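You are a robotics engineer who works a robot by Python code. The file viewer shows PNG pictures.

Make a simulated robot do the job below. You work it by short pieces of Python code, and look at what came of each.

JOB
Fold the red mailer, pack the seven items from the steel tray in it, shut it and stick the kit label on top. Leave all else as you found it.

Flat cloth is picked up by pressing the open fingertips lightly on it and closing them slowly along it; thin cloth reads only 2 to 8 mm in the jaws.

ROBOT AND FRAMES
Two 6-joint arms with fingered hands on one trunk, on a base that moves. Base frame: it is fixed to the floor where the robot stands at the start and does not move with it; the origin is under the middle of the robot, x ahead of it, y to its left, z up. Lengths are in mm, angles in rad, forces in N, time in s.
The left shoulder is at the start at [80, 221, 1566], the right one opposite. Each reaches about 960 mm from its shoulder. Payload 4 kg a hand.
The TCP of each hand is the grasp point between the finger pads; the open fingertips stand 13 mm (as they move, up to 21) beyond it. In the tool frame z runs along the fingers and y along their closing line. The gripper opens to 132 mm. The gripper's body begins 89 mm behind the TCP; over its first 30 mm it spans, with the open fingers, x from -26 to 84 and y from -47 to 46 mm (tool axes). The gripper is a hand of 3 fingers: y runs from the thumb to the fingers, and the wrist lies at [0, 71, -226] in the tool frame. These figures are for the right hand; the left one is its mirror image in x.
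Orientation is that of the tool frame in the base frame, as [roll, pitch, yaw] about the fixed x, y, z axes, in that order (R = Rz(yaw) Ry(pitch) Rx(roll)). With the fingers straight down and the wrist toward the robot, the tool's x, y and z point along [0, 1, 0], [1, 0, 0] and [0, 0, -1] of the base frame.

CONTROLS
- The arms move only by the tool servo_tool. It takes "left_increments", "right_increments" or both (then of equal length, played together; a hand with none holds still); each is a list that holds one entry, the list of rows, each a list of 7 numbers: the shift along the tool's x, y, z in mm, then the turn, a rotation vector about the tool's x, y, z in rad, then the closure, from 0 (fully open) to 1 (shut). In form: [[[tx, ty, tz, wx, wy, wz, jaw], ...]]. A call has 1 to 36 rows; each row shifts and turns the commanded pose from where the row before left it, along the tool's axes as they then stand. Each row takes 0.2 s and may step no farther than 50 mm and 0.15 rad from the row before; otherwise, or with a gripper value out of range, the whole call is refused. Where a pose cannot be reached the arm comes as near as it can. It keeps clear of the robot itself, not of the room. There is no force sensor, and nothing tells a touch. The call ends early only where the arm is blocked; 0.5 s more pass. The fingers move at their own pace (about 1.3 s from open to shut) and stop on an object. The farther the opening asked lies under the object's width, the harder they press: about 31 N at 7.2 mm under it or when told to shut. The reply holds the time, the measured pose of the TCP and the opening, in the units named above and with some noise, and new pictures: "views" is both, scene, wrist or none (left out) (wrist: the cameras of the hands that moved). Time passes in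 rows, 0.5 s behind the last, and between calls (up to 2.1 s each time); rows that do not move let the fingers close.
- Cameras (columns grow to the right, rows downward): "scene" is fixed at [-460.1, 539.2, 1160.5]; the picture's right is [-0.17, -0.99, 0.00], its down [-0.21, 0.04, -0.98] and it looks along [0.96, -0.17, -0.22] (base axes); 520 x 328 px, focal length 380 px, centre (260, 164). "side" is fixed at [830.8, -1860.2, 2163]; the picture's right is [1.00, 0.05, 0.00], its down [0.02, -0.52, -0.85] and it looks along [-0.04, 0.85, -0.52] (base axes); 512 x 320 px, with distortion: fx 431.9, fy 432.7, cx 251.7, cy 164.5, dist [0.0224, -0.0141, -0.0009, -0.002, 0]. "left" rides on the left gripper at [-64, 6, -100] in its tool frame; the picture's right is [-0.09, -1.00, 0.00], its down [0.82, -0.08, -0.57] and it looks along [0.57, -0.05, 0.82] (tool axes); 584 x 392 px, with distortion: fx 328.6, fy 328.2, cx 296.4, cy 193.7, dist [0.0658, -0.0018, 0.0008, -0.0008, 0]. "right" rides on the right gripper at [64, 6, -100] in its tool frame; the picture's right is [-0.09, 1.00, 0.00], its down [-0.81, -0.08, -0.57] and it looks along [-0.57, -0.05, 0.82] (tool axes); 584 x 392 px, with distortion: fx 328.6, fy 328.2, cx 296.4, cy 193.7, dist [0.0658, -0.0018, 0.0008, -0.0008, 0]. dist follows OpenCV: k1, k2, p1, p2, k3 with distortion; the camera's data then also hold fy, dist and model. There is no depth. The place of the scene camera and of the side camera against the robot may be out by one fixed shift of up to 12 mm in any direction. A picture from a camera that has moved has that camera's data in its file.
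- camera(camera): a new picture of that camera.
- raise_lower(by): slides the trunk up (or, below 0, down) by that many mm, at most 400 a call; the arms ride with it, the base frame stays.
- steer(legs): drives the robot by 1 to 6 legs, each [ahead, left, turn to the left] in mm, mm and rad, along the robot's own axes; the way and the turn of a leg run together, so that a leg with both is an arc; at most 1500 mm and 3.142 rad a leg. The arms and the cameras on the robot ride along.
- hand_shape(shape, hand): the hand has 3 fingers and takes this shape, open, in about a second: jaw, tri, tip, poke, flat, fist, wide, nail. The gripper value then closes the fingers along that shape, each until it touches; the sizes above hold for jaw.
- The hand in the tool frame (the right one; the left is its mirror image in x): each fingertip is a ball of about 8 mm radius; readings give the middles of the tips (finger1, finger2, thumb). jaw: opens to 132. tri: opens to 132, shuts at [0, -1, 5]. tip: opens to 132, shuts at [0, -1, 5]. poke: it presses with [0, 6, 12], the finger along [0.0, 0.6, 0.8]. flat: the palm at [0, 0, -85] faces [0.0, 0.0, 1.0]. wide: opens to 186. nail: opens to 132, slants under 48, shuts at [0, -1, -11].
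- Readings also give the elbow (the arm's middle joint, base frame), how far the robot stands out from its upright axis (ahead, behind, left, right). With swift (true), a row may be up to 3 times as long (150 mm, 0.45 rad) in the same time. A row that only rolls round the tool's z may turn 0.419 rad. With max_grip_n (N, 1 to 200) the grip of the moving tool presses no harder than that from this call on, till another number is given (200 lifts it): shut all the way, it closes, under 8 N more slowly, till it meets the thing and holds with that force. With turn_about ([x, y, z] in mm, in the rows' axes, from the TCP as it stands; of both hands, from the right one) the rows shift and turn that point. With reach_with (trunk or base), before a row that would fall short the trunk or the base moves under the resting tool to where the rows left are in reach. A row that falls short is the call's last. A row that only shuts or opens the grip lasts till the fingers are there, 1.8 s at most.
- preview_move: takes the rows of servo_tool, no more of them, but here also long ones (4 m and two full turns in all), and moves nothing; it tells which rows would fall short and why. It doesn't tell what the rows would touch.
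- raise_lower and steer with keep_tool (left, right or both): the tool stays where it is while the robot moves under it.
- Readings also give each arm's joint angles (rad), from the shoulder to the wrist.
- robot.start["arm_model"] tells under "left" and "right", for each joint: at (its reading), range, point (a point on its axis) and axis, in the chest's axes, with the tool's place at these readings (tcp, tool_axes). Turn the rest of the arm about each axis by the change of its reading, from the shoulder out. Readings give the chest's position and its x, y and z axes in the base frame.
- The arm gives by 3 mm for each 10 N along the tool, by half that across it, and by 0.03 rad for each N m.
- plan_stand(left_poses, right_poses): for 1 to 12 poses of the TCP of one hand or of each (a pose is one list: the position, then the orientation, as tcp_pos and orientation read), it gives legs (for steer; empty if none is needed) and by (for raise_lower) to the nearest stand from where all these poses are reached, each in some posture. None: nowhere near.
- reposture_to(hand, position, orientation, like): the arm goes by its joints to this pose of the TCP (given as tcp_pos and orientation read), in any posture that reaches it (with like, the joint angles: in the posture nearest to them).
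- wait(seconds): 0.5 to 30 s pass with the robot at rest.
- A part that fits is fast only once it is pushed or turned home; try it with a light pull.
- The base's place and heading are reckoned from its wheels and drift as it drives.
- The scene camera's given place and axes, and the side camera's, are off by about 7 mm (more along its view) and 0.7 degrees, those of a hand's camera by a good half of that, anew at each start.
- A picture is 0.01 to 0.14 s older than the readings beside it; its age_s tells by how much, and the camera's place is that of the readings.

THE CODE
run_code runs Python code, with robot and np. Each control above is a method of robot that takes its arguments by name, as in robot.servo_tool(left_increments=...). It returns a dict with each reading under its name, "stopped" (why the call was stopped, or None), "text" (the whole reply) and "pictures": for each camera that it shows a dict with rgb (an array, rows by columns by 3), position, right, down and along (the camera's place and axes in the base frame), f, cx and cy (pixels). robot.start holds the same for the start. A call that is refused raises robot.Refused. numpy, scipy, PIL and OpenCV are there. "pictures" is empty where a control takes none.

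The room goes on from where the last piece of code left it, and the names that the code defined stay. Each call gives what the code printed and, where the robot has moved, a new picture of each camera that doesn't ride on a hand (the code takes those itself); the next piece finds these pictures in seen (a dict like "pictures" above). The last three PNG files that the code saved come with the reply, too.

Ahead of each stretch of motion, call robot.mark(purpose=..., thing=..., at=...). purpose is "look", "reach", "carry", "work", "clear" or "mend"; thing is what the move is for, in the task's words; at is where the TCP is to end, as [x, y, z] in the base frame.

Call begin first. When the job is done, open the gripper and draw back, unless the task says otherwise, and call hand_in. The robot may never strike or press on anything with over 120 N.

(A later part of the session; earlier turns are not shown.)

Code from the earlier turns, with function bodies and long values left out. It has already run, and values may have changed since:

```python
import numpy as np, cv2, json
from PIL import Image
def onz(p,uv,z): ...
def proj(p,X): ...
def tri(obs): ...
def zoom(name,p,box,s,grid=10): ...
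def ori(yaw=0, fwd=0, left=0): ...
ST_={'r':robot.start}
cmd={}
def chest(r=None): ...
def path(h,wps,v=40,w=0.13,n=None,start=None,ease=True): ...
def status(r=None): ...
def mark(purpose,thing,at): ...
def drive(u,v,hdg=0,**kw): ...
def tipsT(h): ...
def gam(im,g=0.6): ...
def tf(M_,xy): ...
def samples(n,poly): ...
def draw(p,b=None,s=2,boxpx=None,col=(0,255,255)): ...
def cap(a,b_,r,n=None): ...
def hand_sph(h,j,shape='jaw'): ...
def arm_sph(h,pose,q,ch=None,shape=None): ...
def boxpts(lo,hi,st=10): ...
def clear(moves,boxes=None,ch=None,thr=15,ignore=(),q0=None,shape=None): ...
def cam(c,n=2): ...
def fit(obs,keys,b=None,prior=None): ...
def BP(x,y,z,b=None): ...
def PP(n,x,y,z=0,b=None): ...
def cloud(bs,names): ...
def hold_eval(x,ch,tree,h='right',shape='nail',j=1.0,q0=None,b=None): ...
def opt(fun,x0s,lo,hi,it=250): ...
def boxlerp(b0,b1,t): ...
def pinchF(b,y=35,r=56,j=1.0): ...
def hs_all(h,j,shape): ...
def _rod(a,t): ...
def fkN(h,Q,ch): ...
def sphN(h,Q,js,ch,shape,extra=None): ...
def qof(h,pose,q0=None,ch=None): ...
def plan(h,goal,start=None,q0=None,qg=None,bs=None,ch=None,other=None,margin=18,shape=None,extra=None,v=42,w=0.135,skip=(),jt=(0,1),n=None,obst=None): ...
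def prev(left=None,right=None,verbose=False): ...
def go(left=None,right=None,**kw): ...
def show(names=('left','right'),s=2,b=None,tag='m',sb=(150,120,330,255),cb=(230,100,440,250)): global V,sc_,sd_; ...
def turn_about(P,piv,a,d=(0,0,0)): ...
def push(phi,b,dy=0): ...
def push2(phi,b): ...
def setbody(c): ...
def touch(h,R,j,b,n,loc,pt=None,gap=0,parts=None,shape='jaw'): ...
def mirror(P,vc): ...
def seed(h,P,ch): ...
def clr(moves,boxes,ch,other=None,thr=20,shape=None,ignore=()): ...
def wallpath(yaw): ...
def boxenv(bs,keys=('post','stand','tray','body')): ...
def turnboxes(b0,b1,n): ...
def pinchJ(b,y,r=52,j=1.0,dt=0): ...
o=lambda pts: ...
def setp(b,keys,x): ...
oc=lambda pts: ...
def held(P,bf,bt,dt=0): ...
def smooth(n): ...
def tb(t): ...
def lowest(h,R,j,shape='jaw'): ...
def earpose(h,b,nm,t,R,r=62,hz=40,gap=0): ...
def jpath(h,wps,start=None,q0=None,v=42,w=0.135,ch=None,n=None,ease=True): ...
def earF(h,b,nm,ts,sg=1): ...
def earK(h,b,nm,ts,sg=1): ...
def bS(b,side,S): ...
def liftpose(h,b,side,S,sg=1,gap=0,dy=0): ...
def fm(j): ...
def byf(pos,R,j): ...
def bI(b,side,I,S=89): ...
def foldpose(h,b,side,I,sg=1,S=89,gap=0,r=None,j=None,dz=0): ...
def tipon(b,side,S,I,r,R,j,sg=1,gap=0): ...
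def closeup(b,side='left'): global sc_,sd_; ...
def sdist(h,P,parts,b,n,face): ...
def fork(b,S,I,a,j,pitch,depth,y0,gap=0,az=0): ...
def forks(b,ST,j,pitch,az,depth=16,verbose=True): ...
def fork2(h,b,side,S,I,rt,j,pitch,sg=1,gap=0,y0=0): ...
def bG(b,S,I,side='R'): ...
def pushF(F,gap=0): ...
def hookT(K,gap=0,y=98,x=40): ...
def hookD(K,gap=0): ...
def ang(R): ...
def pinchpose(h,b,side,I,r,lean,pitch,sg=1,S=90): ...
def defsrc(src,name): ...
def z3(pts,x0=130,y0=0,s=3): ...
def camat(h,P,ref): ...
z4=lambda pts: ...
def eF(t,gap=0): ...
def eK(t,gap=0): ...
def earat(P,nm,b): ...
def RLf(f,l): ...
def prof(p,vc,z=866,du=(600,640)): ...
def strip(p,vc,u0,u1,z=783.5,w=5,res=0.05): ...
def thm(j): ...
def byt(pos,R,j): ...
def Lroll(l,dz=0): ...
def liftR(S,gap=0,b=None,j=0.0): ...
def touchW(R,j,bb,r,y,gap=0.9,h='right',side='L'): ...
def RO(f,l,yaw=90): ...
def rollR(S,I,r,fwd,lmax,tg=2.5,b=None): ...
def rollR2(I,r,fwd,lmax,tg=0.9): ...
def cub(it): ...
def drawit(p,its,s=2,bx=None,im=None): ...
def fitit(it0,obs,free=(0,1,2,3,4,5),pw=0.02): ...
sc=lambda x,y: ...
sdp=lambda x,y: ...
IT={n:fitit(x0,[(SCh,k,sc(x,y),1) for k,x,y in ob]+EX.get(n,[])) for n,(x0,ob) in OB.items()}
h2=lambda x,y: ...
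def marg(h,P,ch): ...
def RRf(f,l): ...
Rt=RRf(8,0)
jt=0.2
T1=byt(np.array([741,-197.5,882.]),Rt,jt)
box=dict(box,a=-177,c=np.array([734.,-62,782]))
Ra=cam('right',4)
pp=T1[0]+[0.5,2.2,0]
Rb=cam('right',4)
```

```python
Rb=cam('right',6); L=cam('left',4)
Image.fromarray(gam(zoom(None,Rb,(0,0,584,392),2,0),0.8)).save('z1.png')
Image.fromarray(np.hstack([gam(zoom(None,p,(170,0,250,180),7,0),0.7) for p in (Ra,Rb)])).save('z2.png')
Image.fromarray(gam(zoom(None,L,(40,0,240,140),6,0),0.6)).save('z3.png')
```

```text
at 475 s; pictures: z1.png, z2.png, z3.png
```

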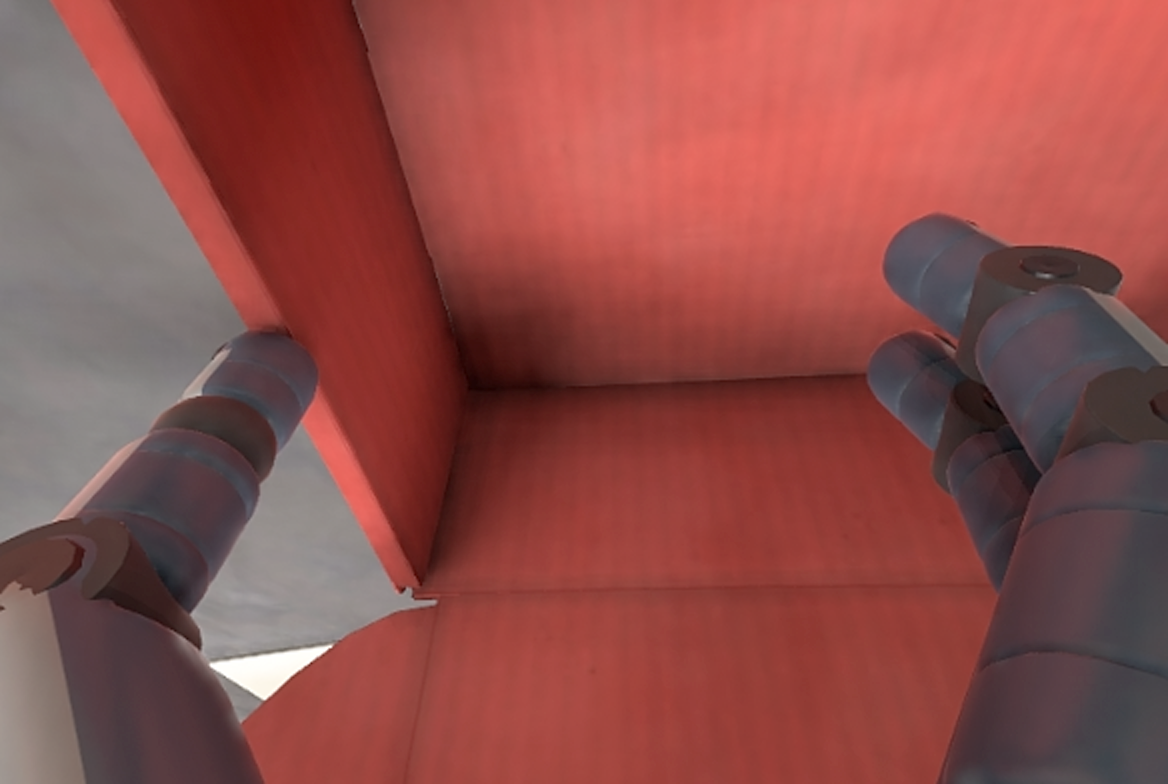

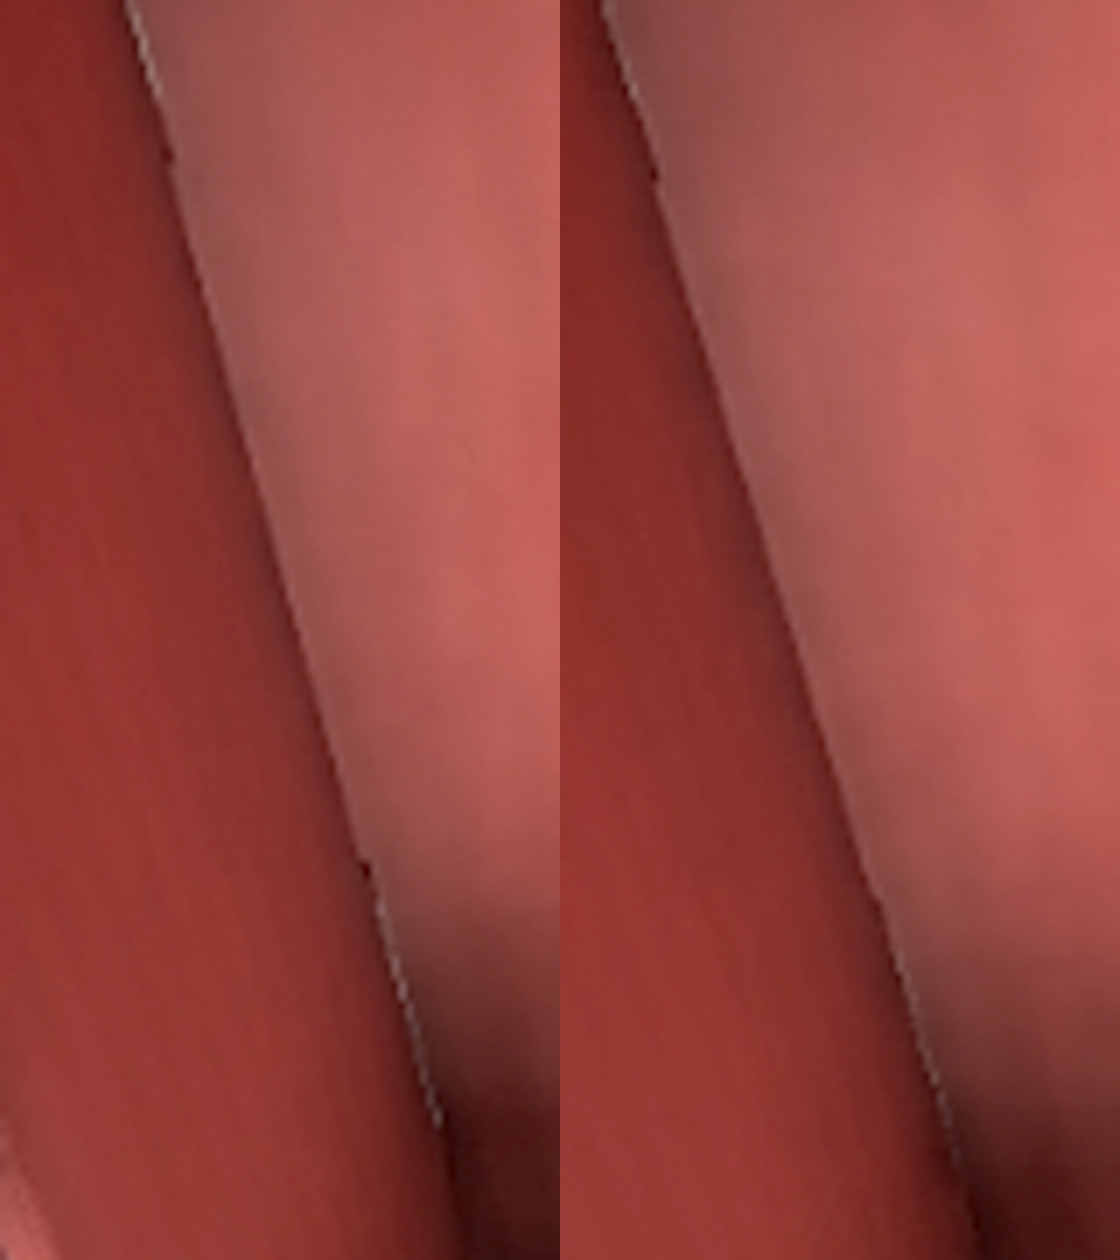

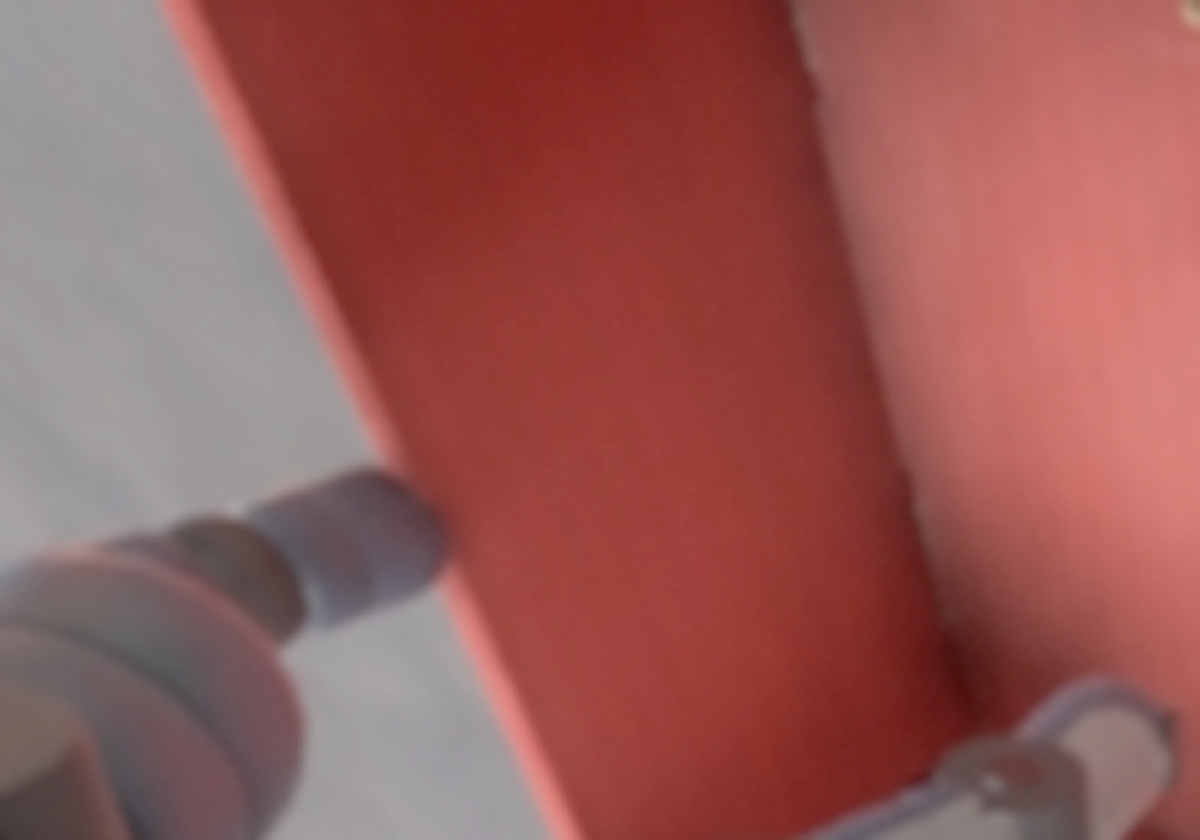

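```python
go(right=[[pp+[0,5.2,-26],Rt,jt]],tol=22); r=robot.wait(seconds=2.5); ST_['r']=r; status(); print(tipsT('right').round(1))
Rc_=cam('right',6); L2=cam('left',4)
Image.fromarray(np.hstack([gam(zoom(None,p,(170,0,250,180),7,0),0.7) for p in (Rb,Rc_)])).save('z2.png')
Image.fromarray(np.hstack([gam(zoom(None,p,(150,0,220,120),8,0),0.6) for p in (L,L2)])).save('z3.png')
```

```text
{"right joints allow a turn about the tool's z of": [0.698, -1.745]}
left [652.1  33.7 938.8] err [-0.2  1.  -0. ] rot [-0.  -0.1 -0.4] gap 131.4 q [-0.01  0.03  0.    1.98 -0.19 -1.79 -1.48]
right [ 740.1 -127.5  872.6] err [ 2.4  1.  12.6] rot [-2.5 -0.9 -0.1] gap 107.1 q [-0.56  0.56  0.    1.01 -0.73 -1.81 -1.1 ]
t 475.9 chest [ 136.3 -133.3 1423.1] stopped None
left [652.1  33.6 939.1] err [-0.3  0.9  0.3] rot [-0.  -0.1 -0.4] gap 131.4 q [-0.01  0.03  0.    1.98 -0.19 -1.79 -1.48]
right [ 739.8 -126.2  872.8] err [ 2.1  2.2 12.8] rot [-2.7 -0.9 -0. ] gap 105.0 q [-0.56  0.56  0.    1.01 -0.73 -1.81 -1.1 ]
t 478.4 chest [ 136.3 -133.5 1423. ] stopped None
[[ 725.4  -68.   861.9]
 [ 748.8  -64.3  866.4]
 [ 743.4 -187.4  871.4]]
at 478 s; pictures: scene, side, z2.png, z3.png
```

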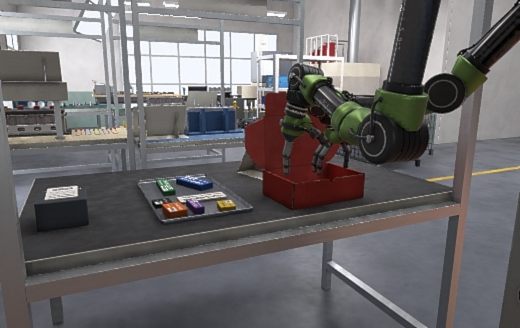

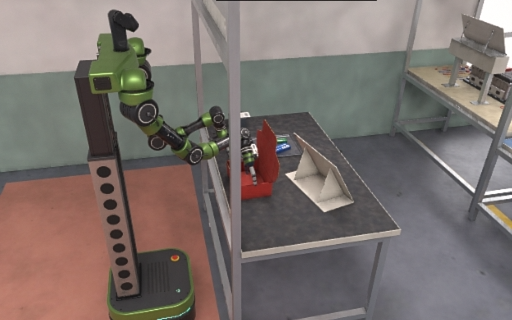

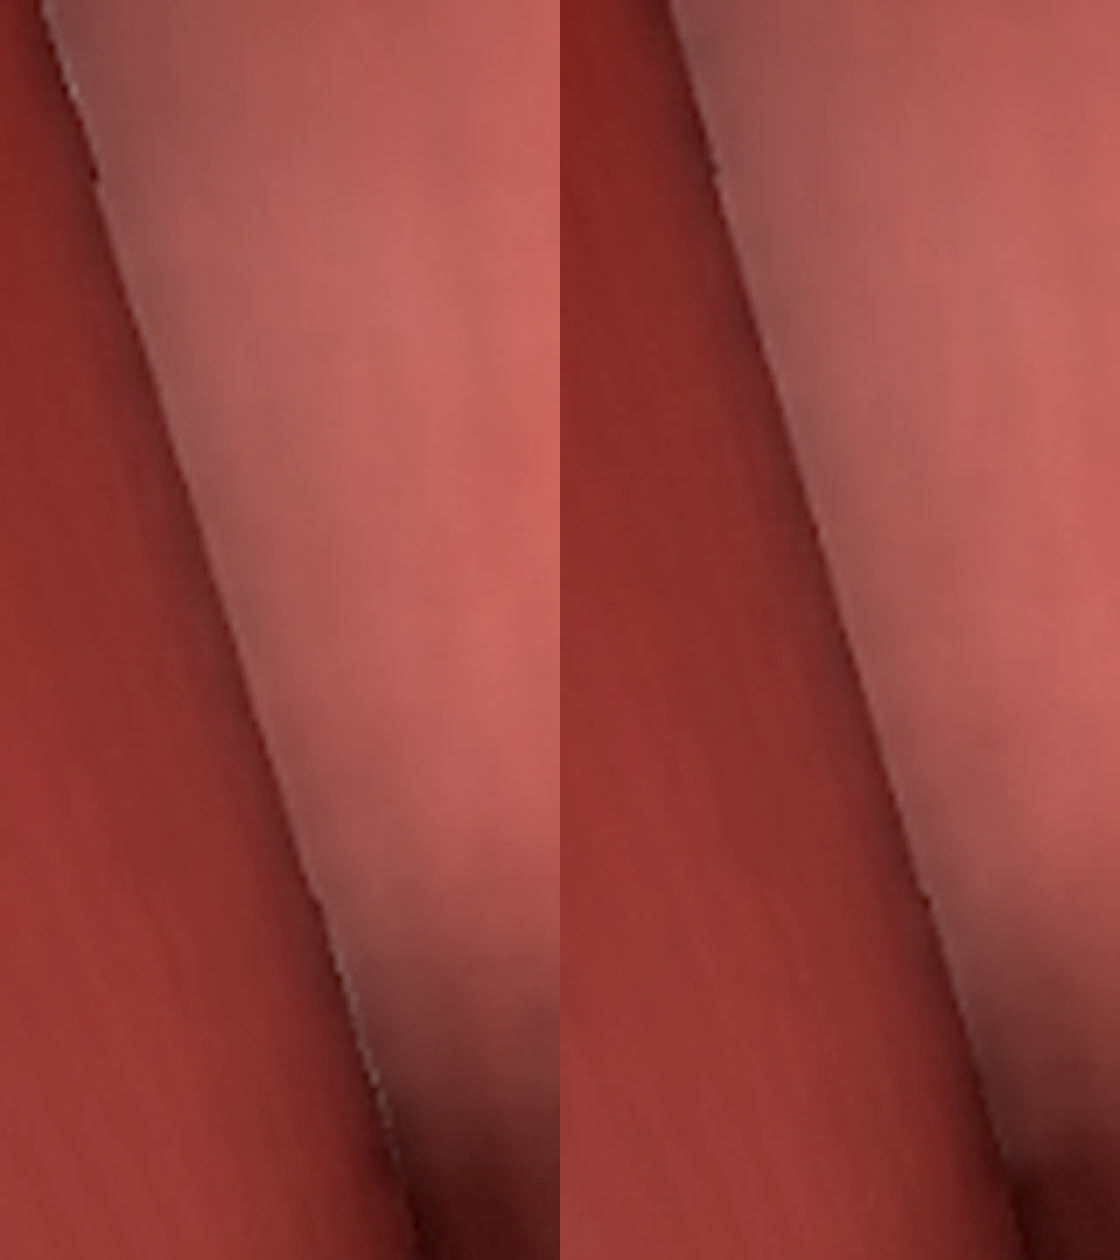

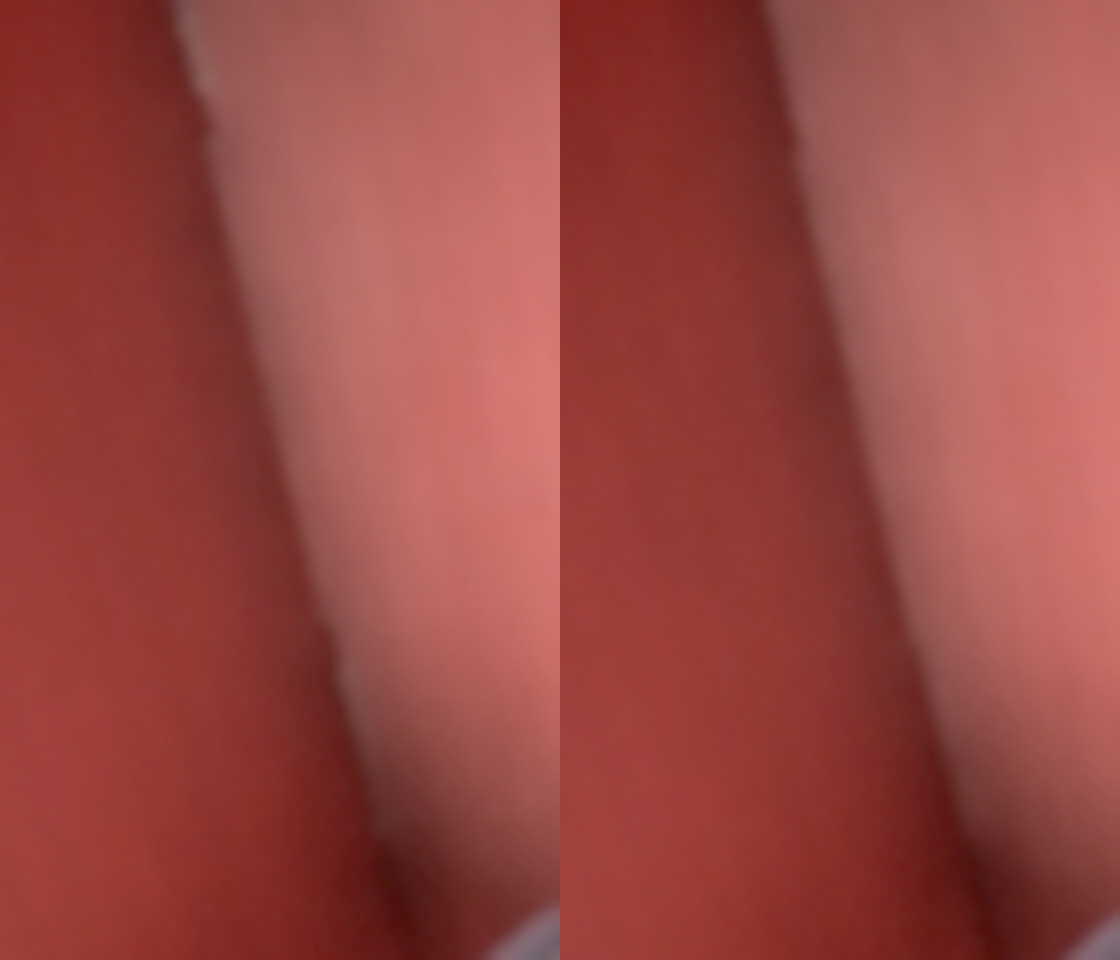

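```python
box=dict(box,a=-177.6,c=np.array([735.,-52,782]))
ch=chest(); dr=np.array([232,-40,0])-np.r_[ch[0][:2],0]; print(dr)
pr=cmd['right'][0]
PKR=[np.array([520,-410,1000.]),ori(80,50,10),1.0]
QR=path('right',[(pr+[0,0,22],None,0.2),(pr+[-25,-25,62],ori(92,16,4),0.3),(np.array([620,-290,965.]),ori(86,35,8),0.7),tuple(PKR)])
PG=[np.array([985,382,950.])-dr,ori(-92,8,0),0.5]
QL=path('left',[(np.array([690,170,950.]),ori(-90,14,-14),0.1),(np.array([780,255,952.]),ori(-91,11,-4),0.3),tuple(PG)],n=len(QR))
print(len(QR),len(path('left',[(np.array([690,170,950.]),ori(-90,14,-14),0.1),(np.array([780,255,952.]),ori(-91,11,-4),0.3),tuple(PG)])))
clr(dict(left=QL,right=QR),[box],ch,thr=40)
for dz in (0,-153):
    ch2=(ch[0]+dr+[0,0,dz],ch[1]); clr(dict(left=[[PG[0]+dr+[0,0,dz],PG[1],.5]],right=[[PKR[0]+dr+[0,0,dz],PKR[1],1.]]),[box],ch2,thr=60)
setbody(ch[0]); print(prev(QL,QR))
```

```text
[95.75 93.52  0.  ]
12 11
r.thtip-SL 2@0 | r.thtip-sL 2@0 | r.thtip-IL 2@0 | r.elbow-body 9@11 | r.thtip-FL 14@0 | r.thtip-KL 15@0 | r.th-SL 20@0 | r.th-sL 21@0 | r.th-IL 22@0 | r.th-FL 31@0 | r.th-KL 34@0
{'left': ('miss 0.0 margin 0.21', [0.2, 0.89, 0.0, 0.66, -0.68, -1.3, -1.65]), 'right': ('miss 0.0 margin 0.06', [0.1, -0.64, 0.0, 2.51, -0.52, -1.22, -1.11])}
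r.elbow-body 9@0 | r.upper-body 44@0 | r.fore-body 47@0
{'left': ('miss 0.0 margin 0.62', [0.2, 0.89, 0.0, 0.66, -0.68, -1.3, -1.65]), 'right': ('miss 0.0 margin 0.06', [0.1, -0.64, 0.0, 2.51, -0.52, -1.22, -1.11])}
l.f2-tray -6@0 | l.th-tray -6@0 | l.f1-tray -5@0 | l.f2tip-tray -5@0 | l.thtip-tray -4@0 | l.f1tip-tray -2@0 | r.elbow-body 9@0 | l.f1-table 16@0 | l.th-table 18@0 | l.f2-table 19@0 | r.upper-body 44@0 | l.cam-tray 47@0 | r.fore-body 47@0 | l.palm-tray 56@0 | r.th-table 58@0
{'left': ('miss 0.0 margin 0.62', [0.2, 0.89, 0.0, 0.66, -0.68, -1.3, -1.65]), 'right': ('miss 0.0 margin 0.06', [0.1, -0.64, 0.0, 2.51, -0.52, -1.22, -1.11])}
True
at 478 s; pictures: scene, side
```

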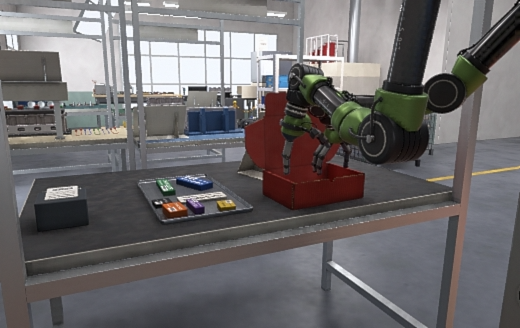

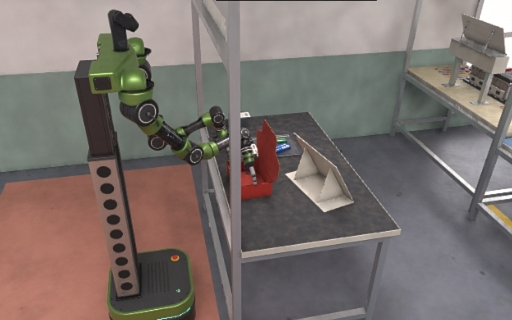

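```python
PKR=[np.array([565,-400,1000.]),ori(82,42,8),1.0]
QR=path('right',[(pr+[0,0,26],None,0.2),(pr+[-22,-22,66],ori(92,15,3),0.3),(np.array([635,-290,968.]),ori(86,31,6),0.7),tuple(PKR)],n=12)
clr(dict(left=QL,right=QR),[box],ch,thr=30)
mark('reach','chain guide (green item)',PG[0]+dr)
go(left=QL,right=QR,tol=18); LA=cam('left',3)
drive(232,-40); setbody(chest()[0]); LB=cam('left',3)
Image.fromarray(np.vstack([drawit(p,IT,2) for p in (LA,LB)])).save('z1.png')
```

```text
r.thtip-SL 0@0 | r.thtip-sL 0@0 | r.thtip-IL 2@0 | r.thtip-FL 13@0 | r.thtip-KL 14@0 | r.th-SL 19@0 | r.th-sL 19@0 | r.th-IL 21@0 | r.elbow-body 28@11
{'left': ('miss 0.0 margin 0.21', [0.2, 0.89, 0.0, 0.66, -0.68, -1.3, -1.65]), 'right': ('miss 0.0 margin 0.10', [0.0, -0.41, 0.0, 2.44, -0.57, -1.49, -1.24])}
{"left joints allow a turn about the tool's z of": [1.047, -0.349], "right joints allow a turn about the tool's z of": [0.873, -1.222]}
left [889.7 287.8 952.7] err [ 0.5 -0.7  2.7] rot [-0.  -0.2 -0.1] gap 65.9 q [ 0.21  0.85  0.    0.75 -0.67 -1.33 -1.69]
right [ 567.7 -399.4  998.3] err [ 2.7  0.6 -1.7] rot [ 0.1 -0.1  0.3] gap 0.0 q [ 0.   -0.42  0.    2.44 -0.57 -1.47 -1.24]
t 482.3 chest [ 139.6 -134.  1424. ] stopped None
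left [980.2 388.2 954. ] err [0. 0. 0.] rot [0. 0. 0.] gap 65.9 q [ 0.21  0.85  0.    0.75 -0.67 -1.33 -1.69]
right [ 661.8 -302.3  998.2] err [0. 0. 0.] rot [0. 0. 0.] gap 0.0 q [ 0.   -0.42  0.    2.44 -0.57 -1.47 -1.24]
t 484.4 chest [ 230.2  -41.4 1422.9] stopped None
at 484 s; pictures: scene, side, z1.png
```

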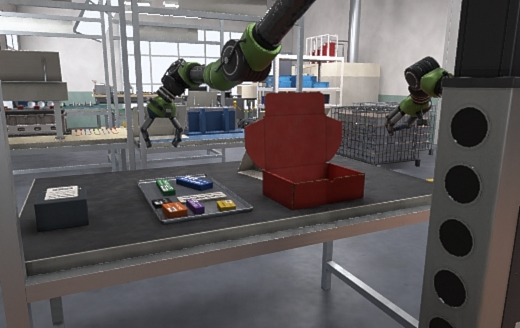

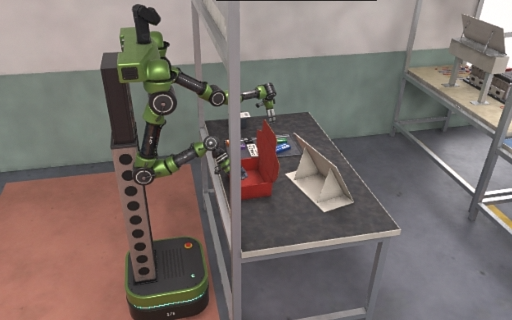

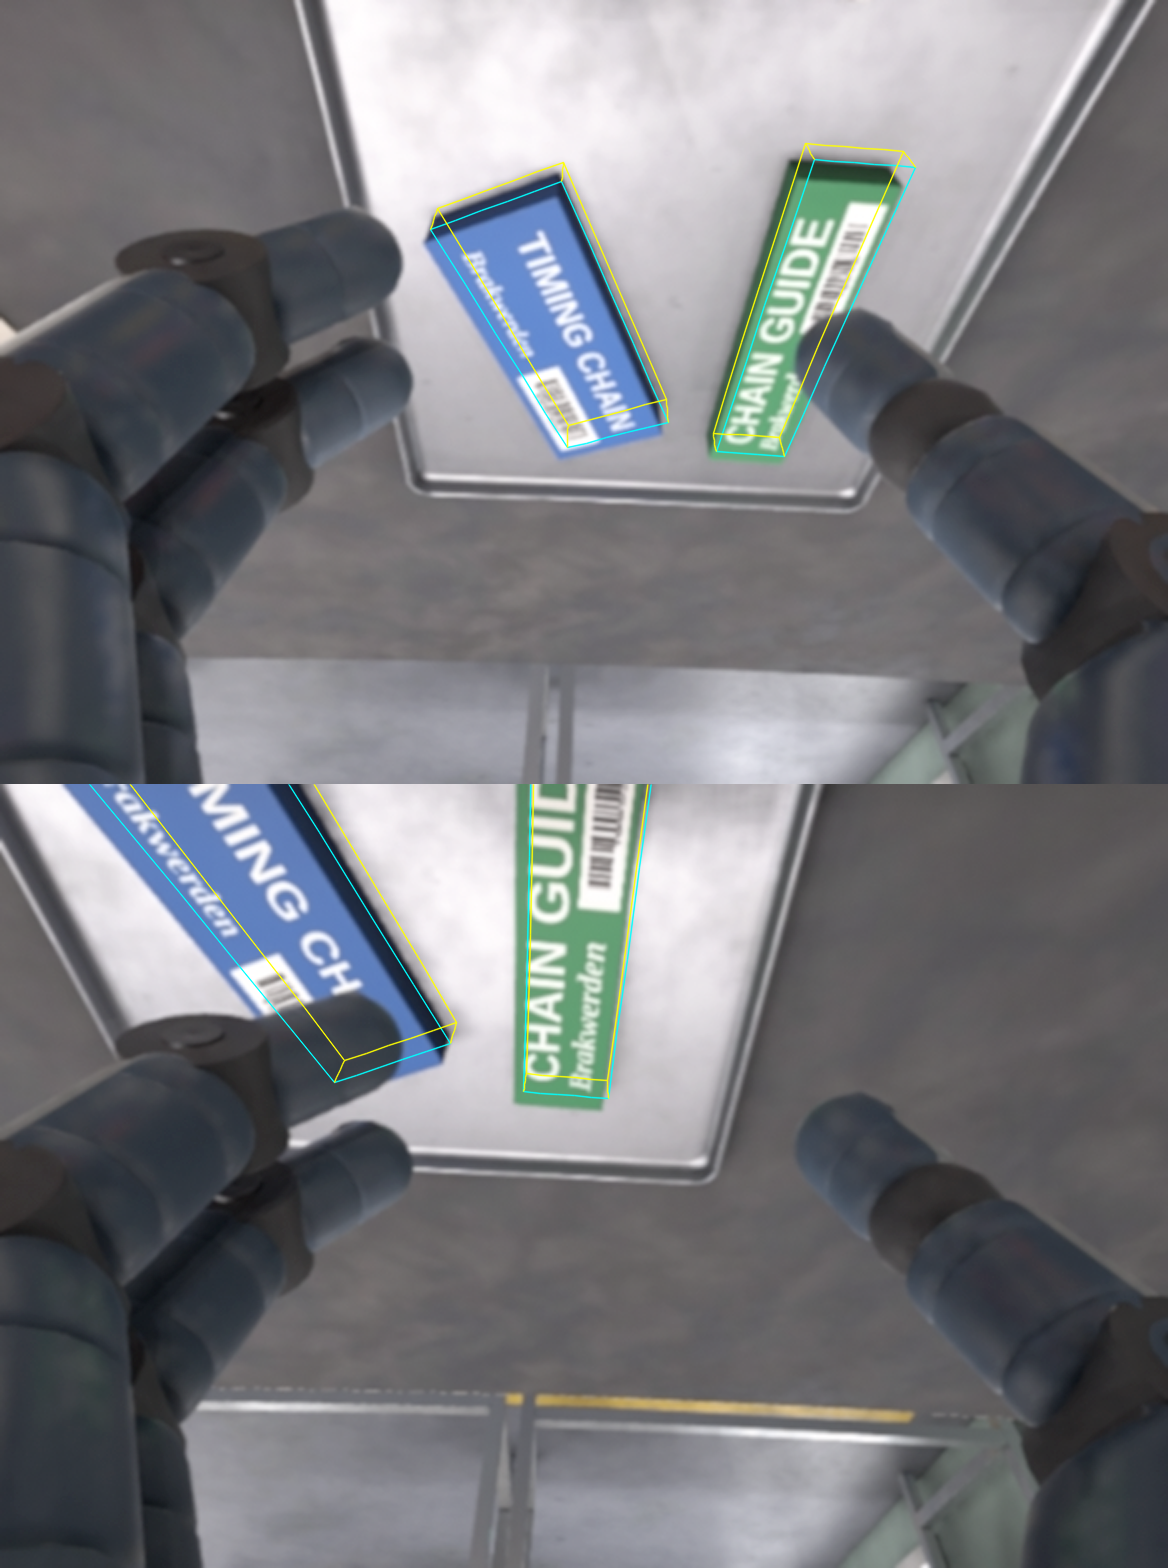

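```python
Image.fromarray(gam(zoom(None,LA,(200,70,470,240),5,10),0.8)).save('z1.png'); Image.fromarray(gam(zoom(None,LB,(100,0,370,210),5,10),0.8)).save('z2.png')
```

```text
at 484 s; pictures: z1.png, z2.png
```

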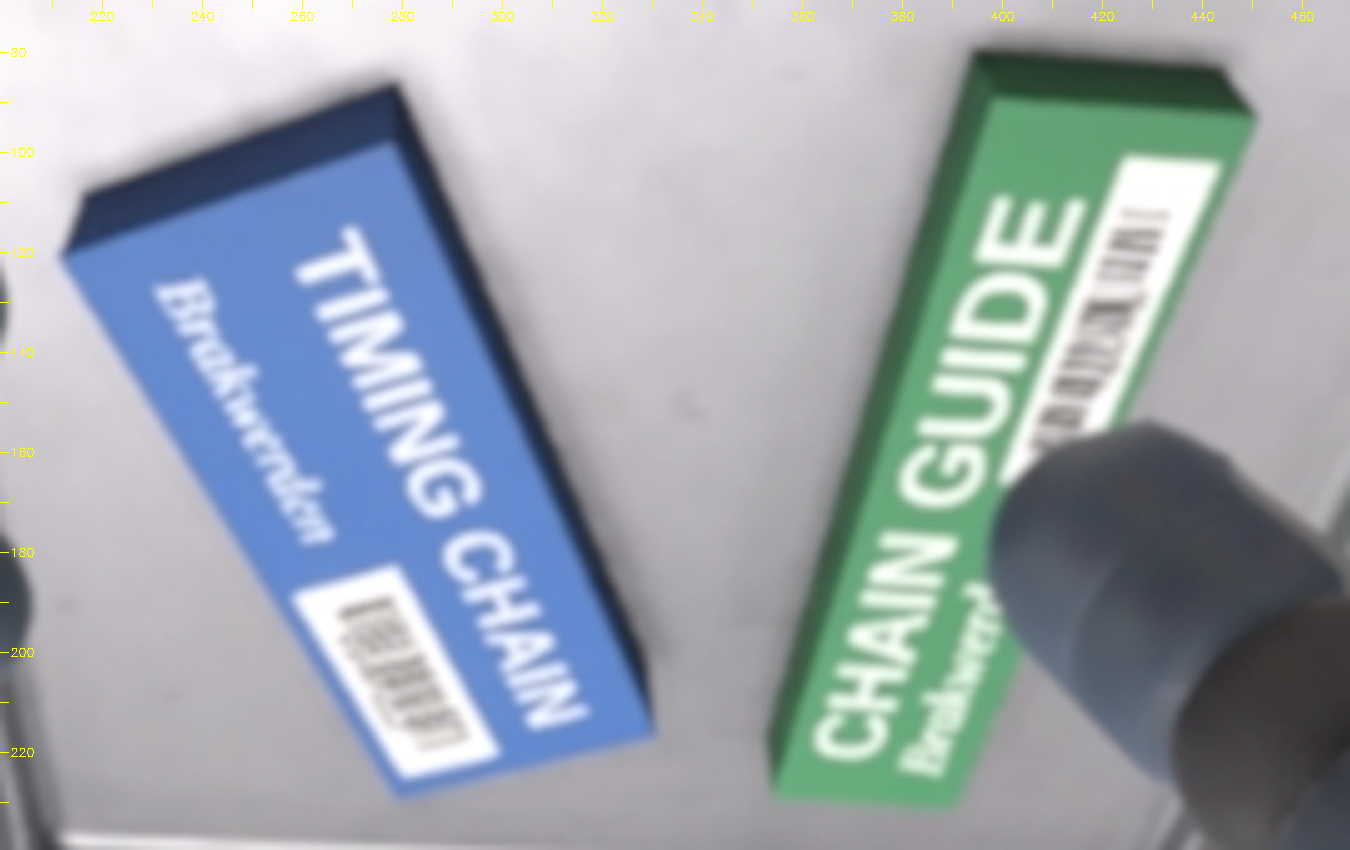

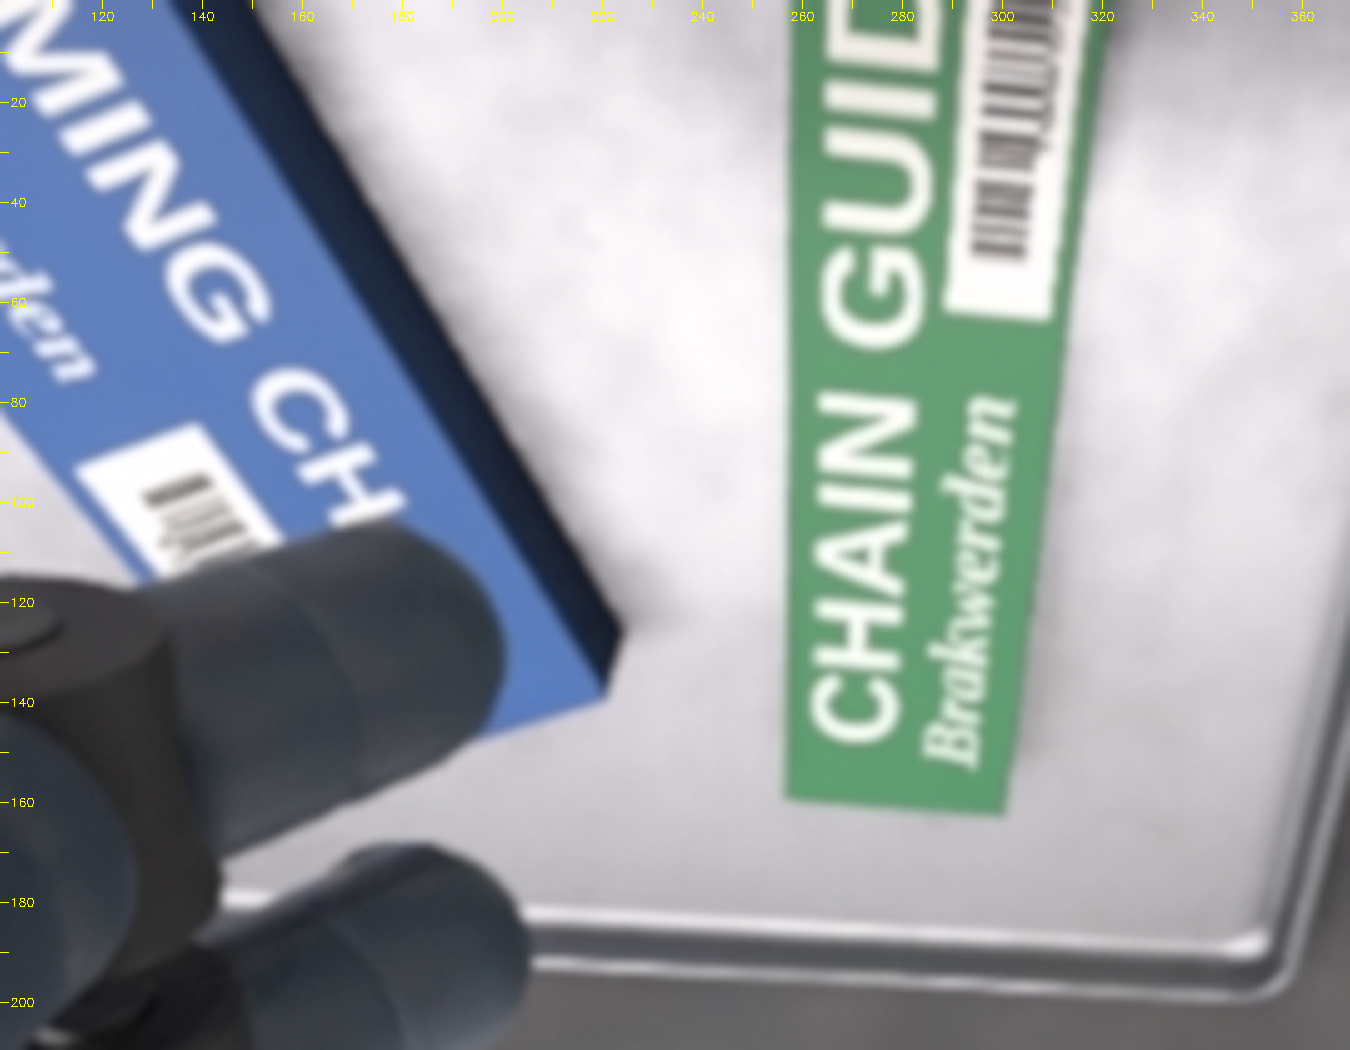

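```python
za=lambda x,y:np.array([x/5+199.5,y/5+69.5]); zb=lambda x,y:np.array([x/5+99.5,y/5-.5])
# picture right = +v (left), picture down = +u (far)
oG=[(LA,1,za(992,98),1),(LA,0,za(1257,115),1),(LA,5,za(973,50),1),(LA,4,za(1224,67),1),(LA,2,za(776,798),1),(LA,3,za(957,808),1),(LA,6,za(768,742),1),(LB,2,zb(784,799),1),(LB,3,zb(1005,816),1),(LB,(1,2),zb(790,5),1),(LB,(0,3),zb(1110,5),1)]
oB=[(LA,1,za(61,257),1),(LA,0,za(390,140),1),(LA,5,za(85,194),1),(LA,4,za(397,85),1),(LA,2,za(398,800),1),(LA,3,za(655,737),1),(LA,7,za(648,676),1),(LB,3,zb(606,700),1),(LB,7,zb(624,630),1),(LB,(0,3),zb(170,3),1),(LB,(4,7),zb(252,3),1),(LB,(1,2),zb(2,415),1)]
for n,ob in (('green',oG),('blue',oB)):
    a=fitit(IT[n],ob,free=range(7),pw=0.005)
    IT[n]=a
for px,qx in [((1005,816),(957,808)),((606,700),(655,737))]: print(tri([(LB,zb(*px)),(LA,za(*qx))]))
Image.fromarray(np.vstack([drawit(p,IT,2) for p in (LA,LB)])).save('z1.png')
```

```text
[1008.7  378.4   -1.7  159.7   39.    16.3  788. ] rms 0.47
[1012.6  274.9   23.   139.5   55.8   19.3  789.5] rms 0.39
(array([1088.68,  395.38,  804.69]), [array([ 0.8, -1. ]), array([-0.7,  0.8])])
(array([1067.03,  327.92,  807.25]), [array([ 0.5, -0.8]), array([-0.4,  0.6])])
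at 484 s; pictures: z1.png
```

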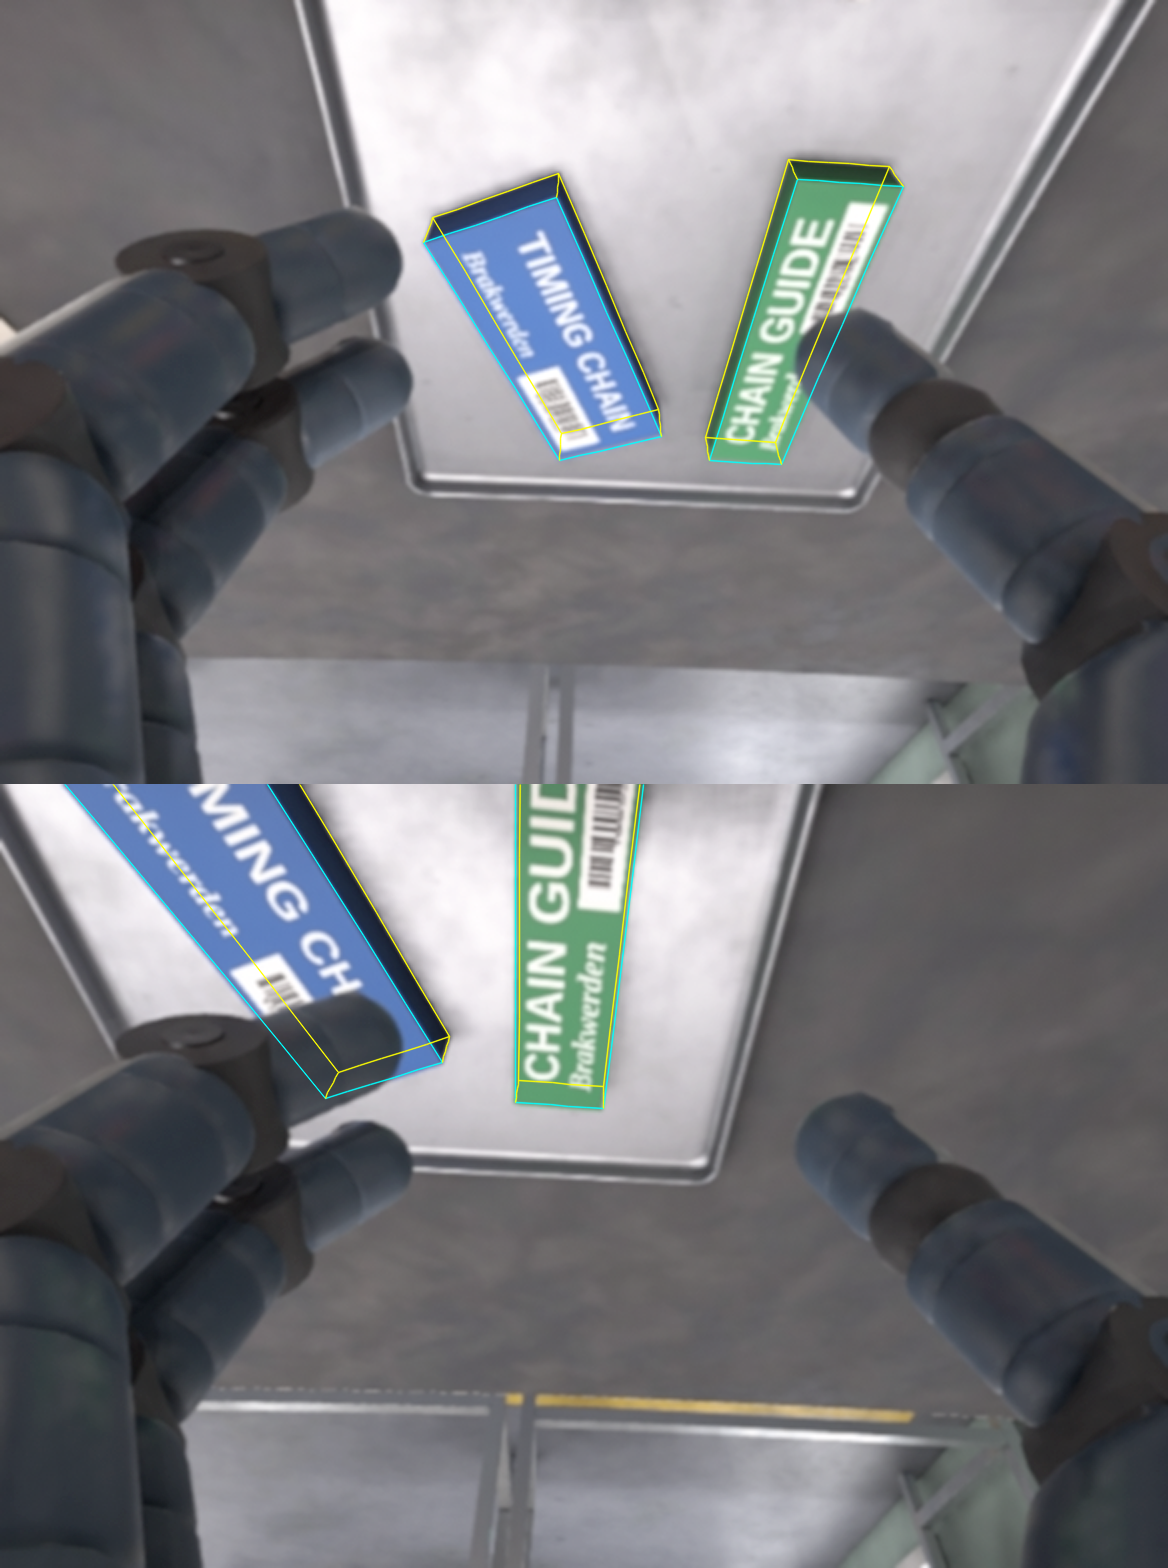

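```python
c0=chest()
for z in (1260,1280,1298):
    ch=(np.array([c0[0][0],c0[0][1],z]),c0[1]); out=[]
    for n,p in dict(g990=(990,379,805,-92,7,0),g1000=(1000,378.7,805,-92,7,0),g1008=(1008,378.5,805,-92,7,0),b990=(990,265.3,807,-67,10,0),b1000=(1000,269.5,807,-67,10,0),b1005=(1005,271.7,807,-67,13,0)).items():
        e,m,q=marg('left',[np.array(p[:3],float),ori(*p[3:]),.5],ch); out.append(f'{n}:{"X%d"%e if e>1 else "%.2f"%m}')
    print(z,' '.join(out))
```

```text
1260 g990:0.56 g1000:0.39 g1008:X2 b990:0.37 b1000:0.18 b1005:0.43
1280 g990:0.45 g1000:X1 g1008:X11 b990:0.35 b1000:X6 b1005:0.18
1298 g990:0.20 g1000:X9 g1008:X20 b990:X3 b1000:X12 b1005:X7
at 484 s; pictures: none, as the robot has not moved
```

```python
import inspect
P1={n:cam(n,3) for n in ('scene','side','left','right')}
Image.fromarray(draw(P1['scene'],s=3)).save('a1.png')
Image.fromarray(drawit(P1['left'],IT,2)).save('a2.png')
Image.fromarray(draw(P1['right'],s=2)).save('a3.png')
status()
```

```text
left [980.2 388.2 954. ] err [0. 0. 0.] rot [0. 0. 0.] gap 65.9 q [ 0.21  0.85  0.    0.75 -0.67 -1.33 -1.69]
right [ 661.8 -302.3  998.2] err [0. 0. 0.] rot [0. 0. 0.] gap 0.0 q [ 0.   -0.42  0.    2.44 -0.57 -1.47 -1.24]
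t 484.4 chest [ 230.2  -41.4 1422.9] stopped None
at 484 s; pictures: a1.png, a2.png, a3.png
```

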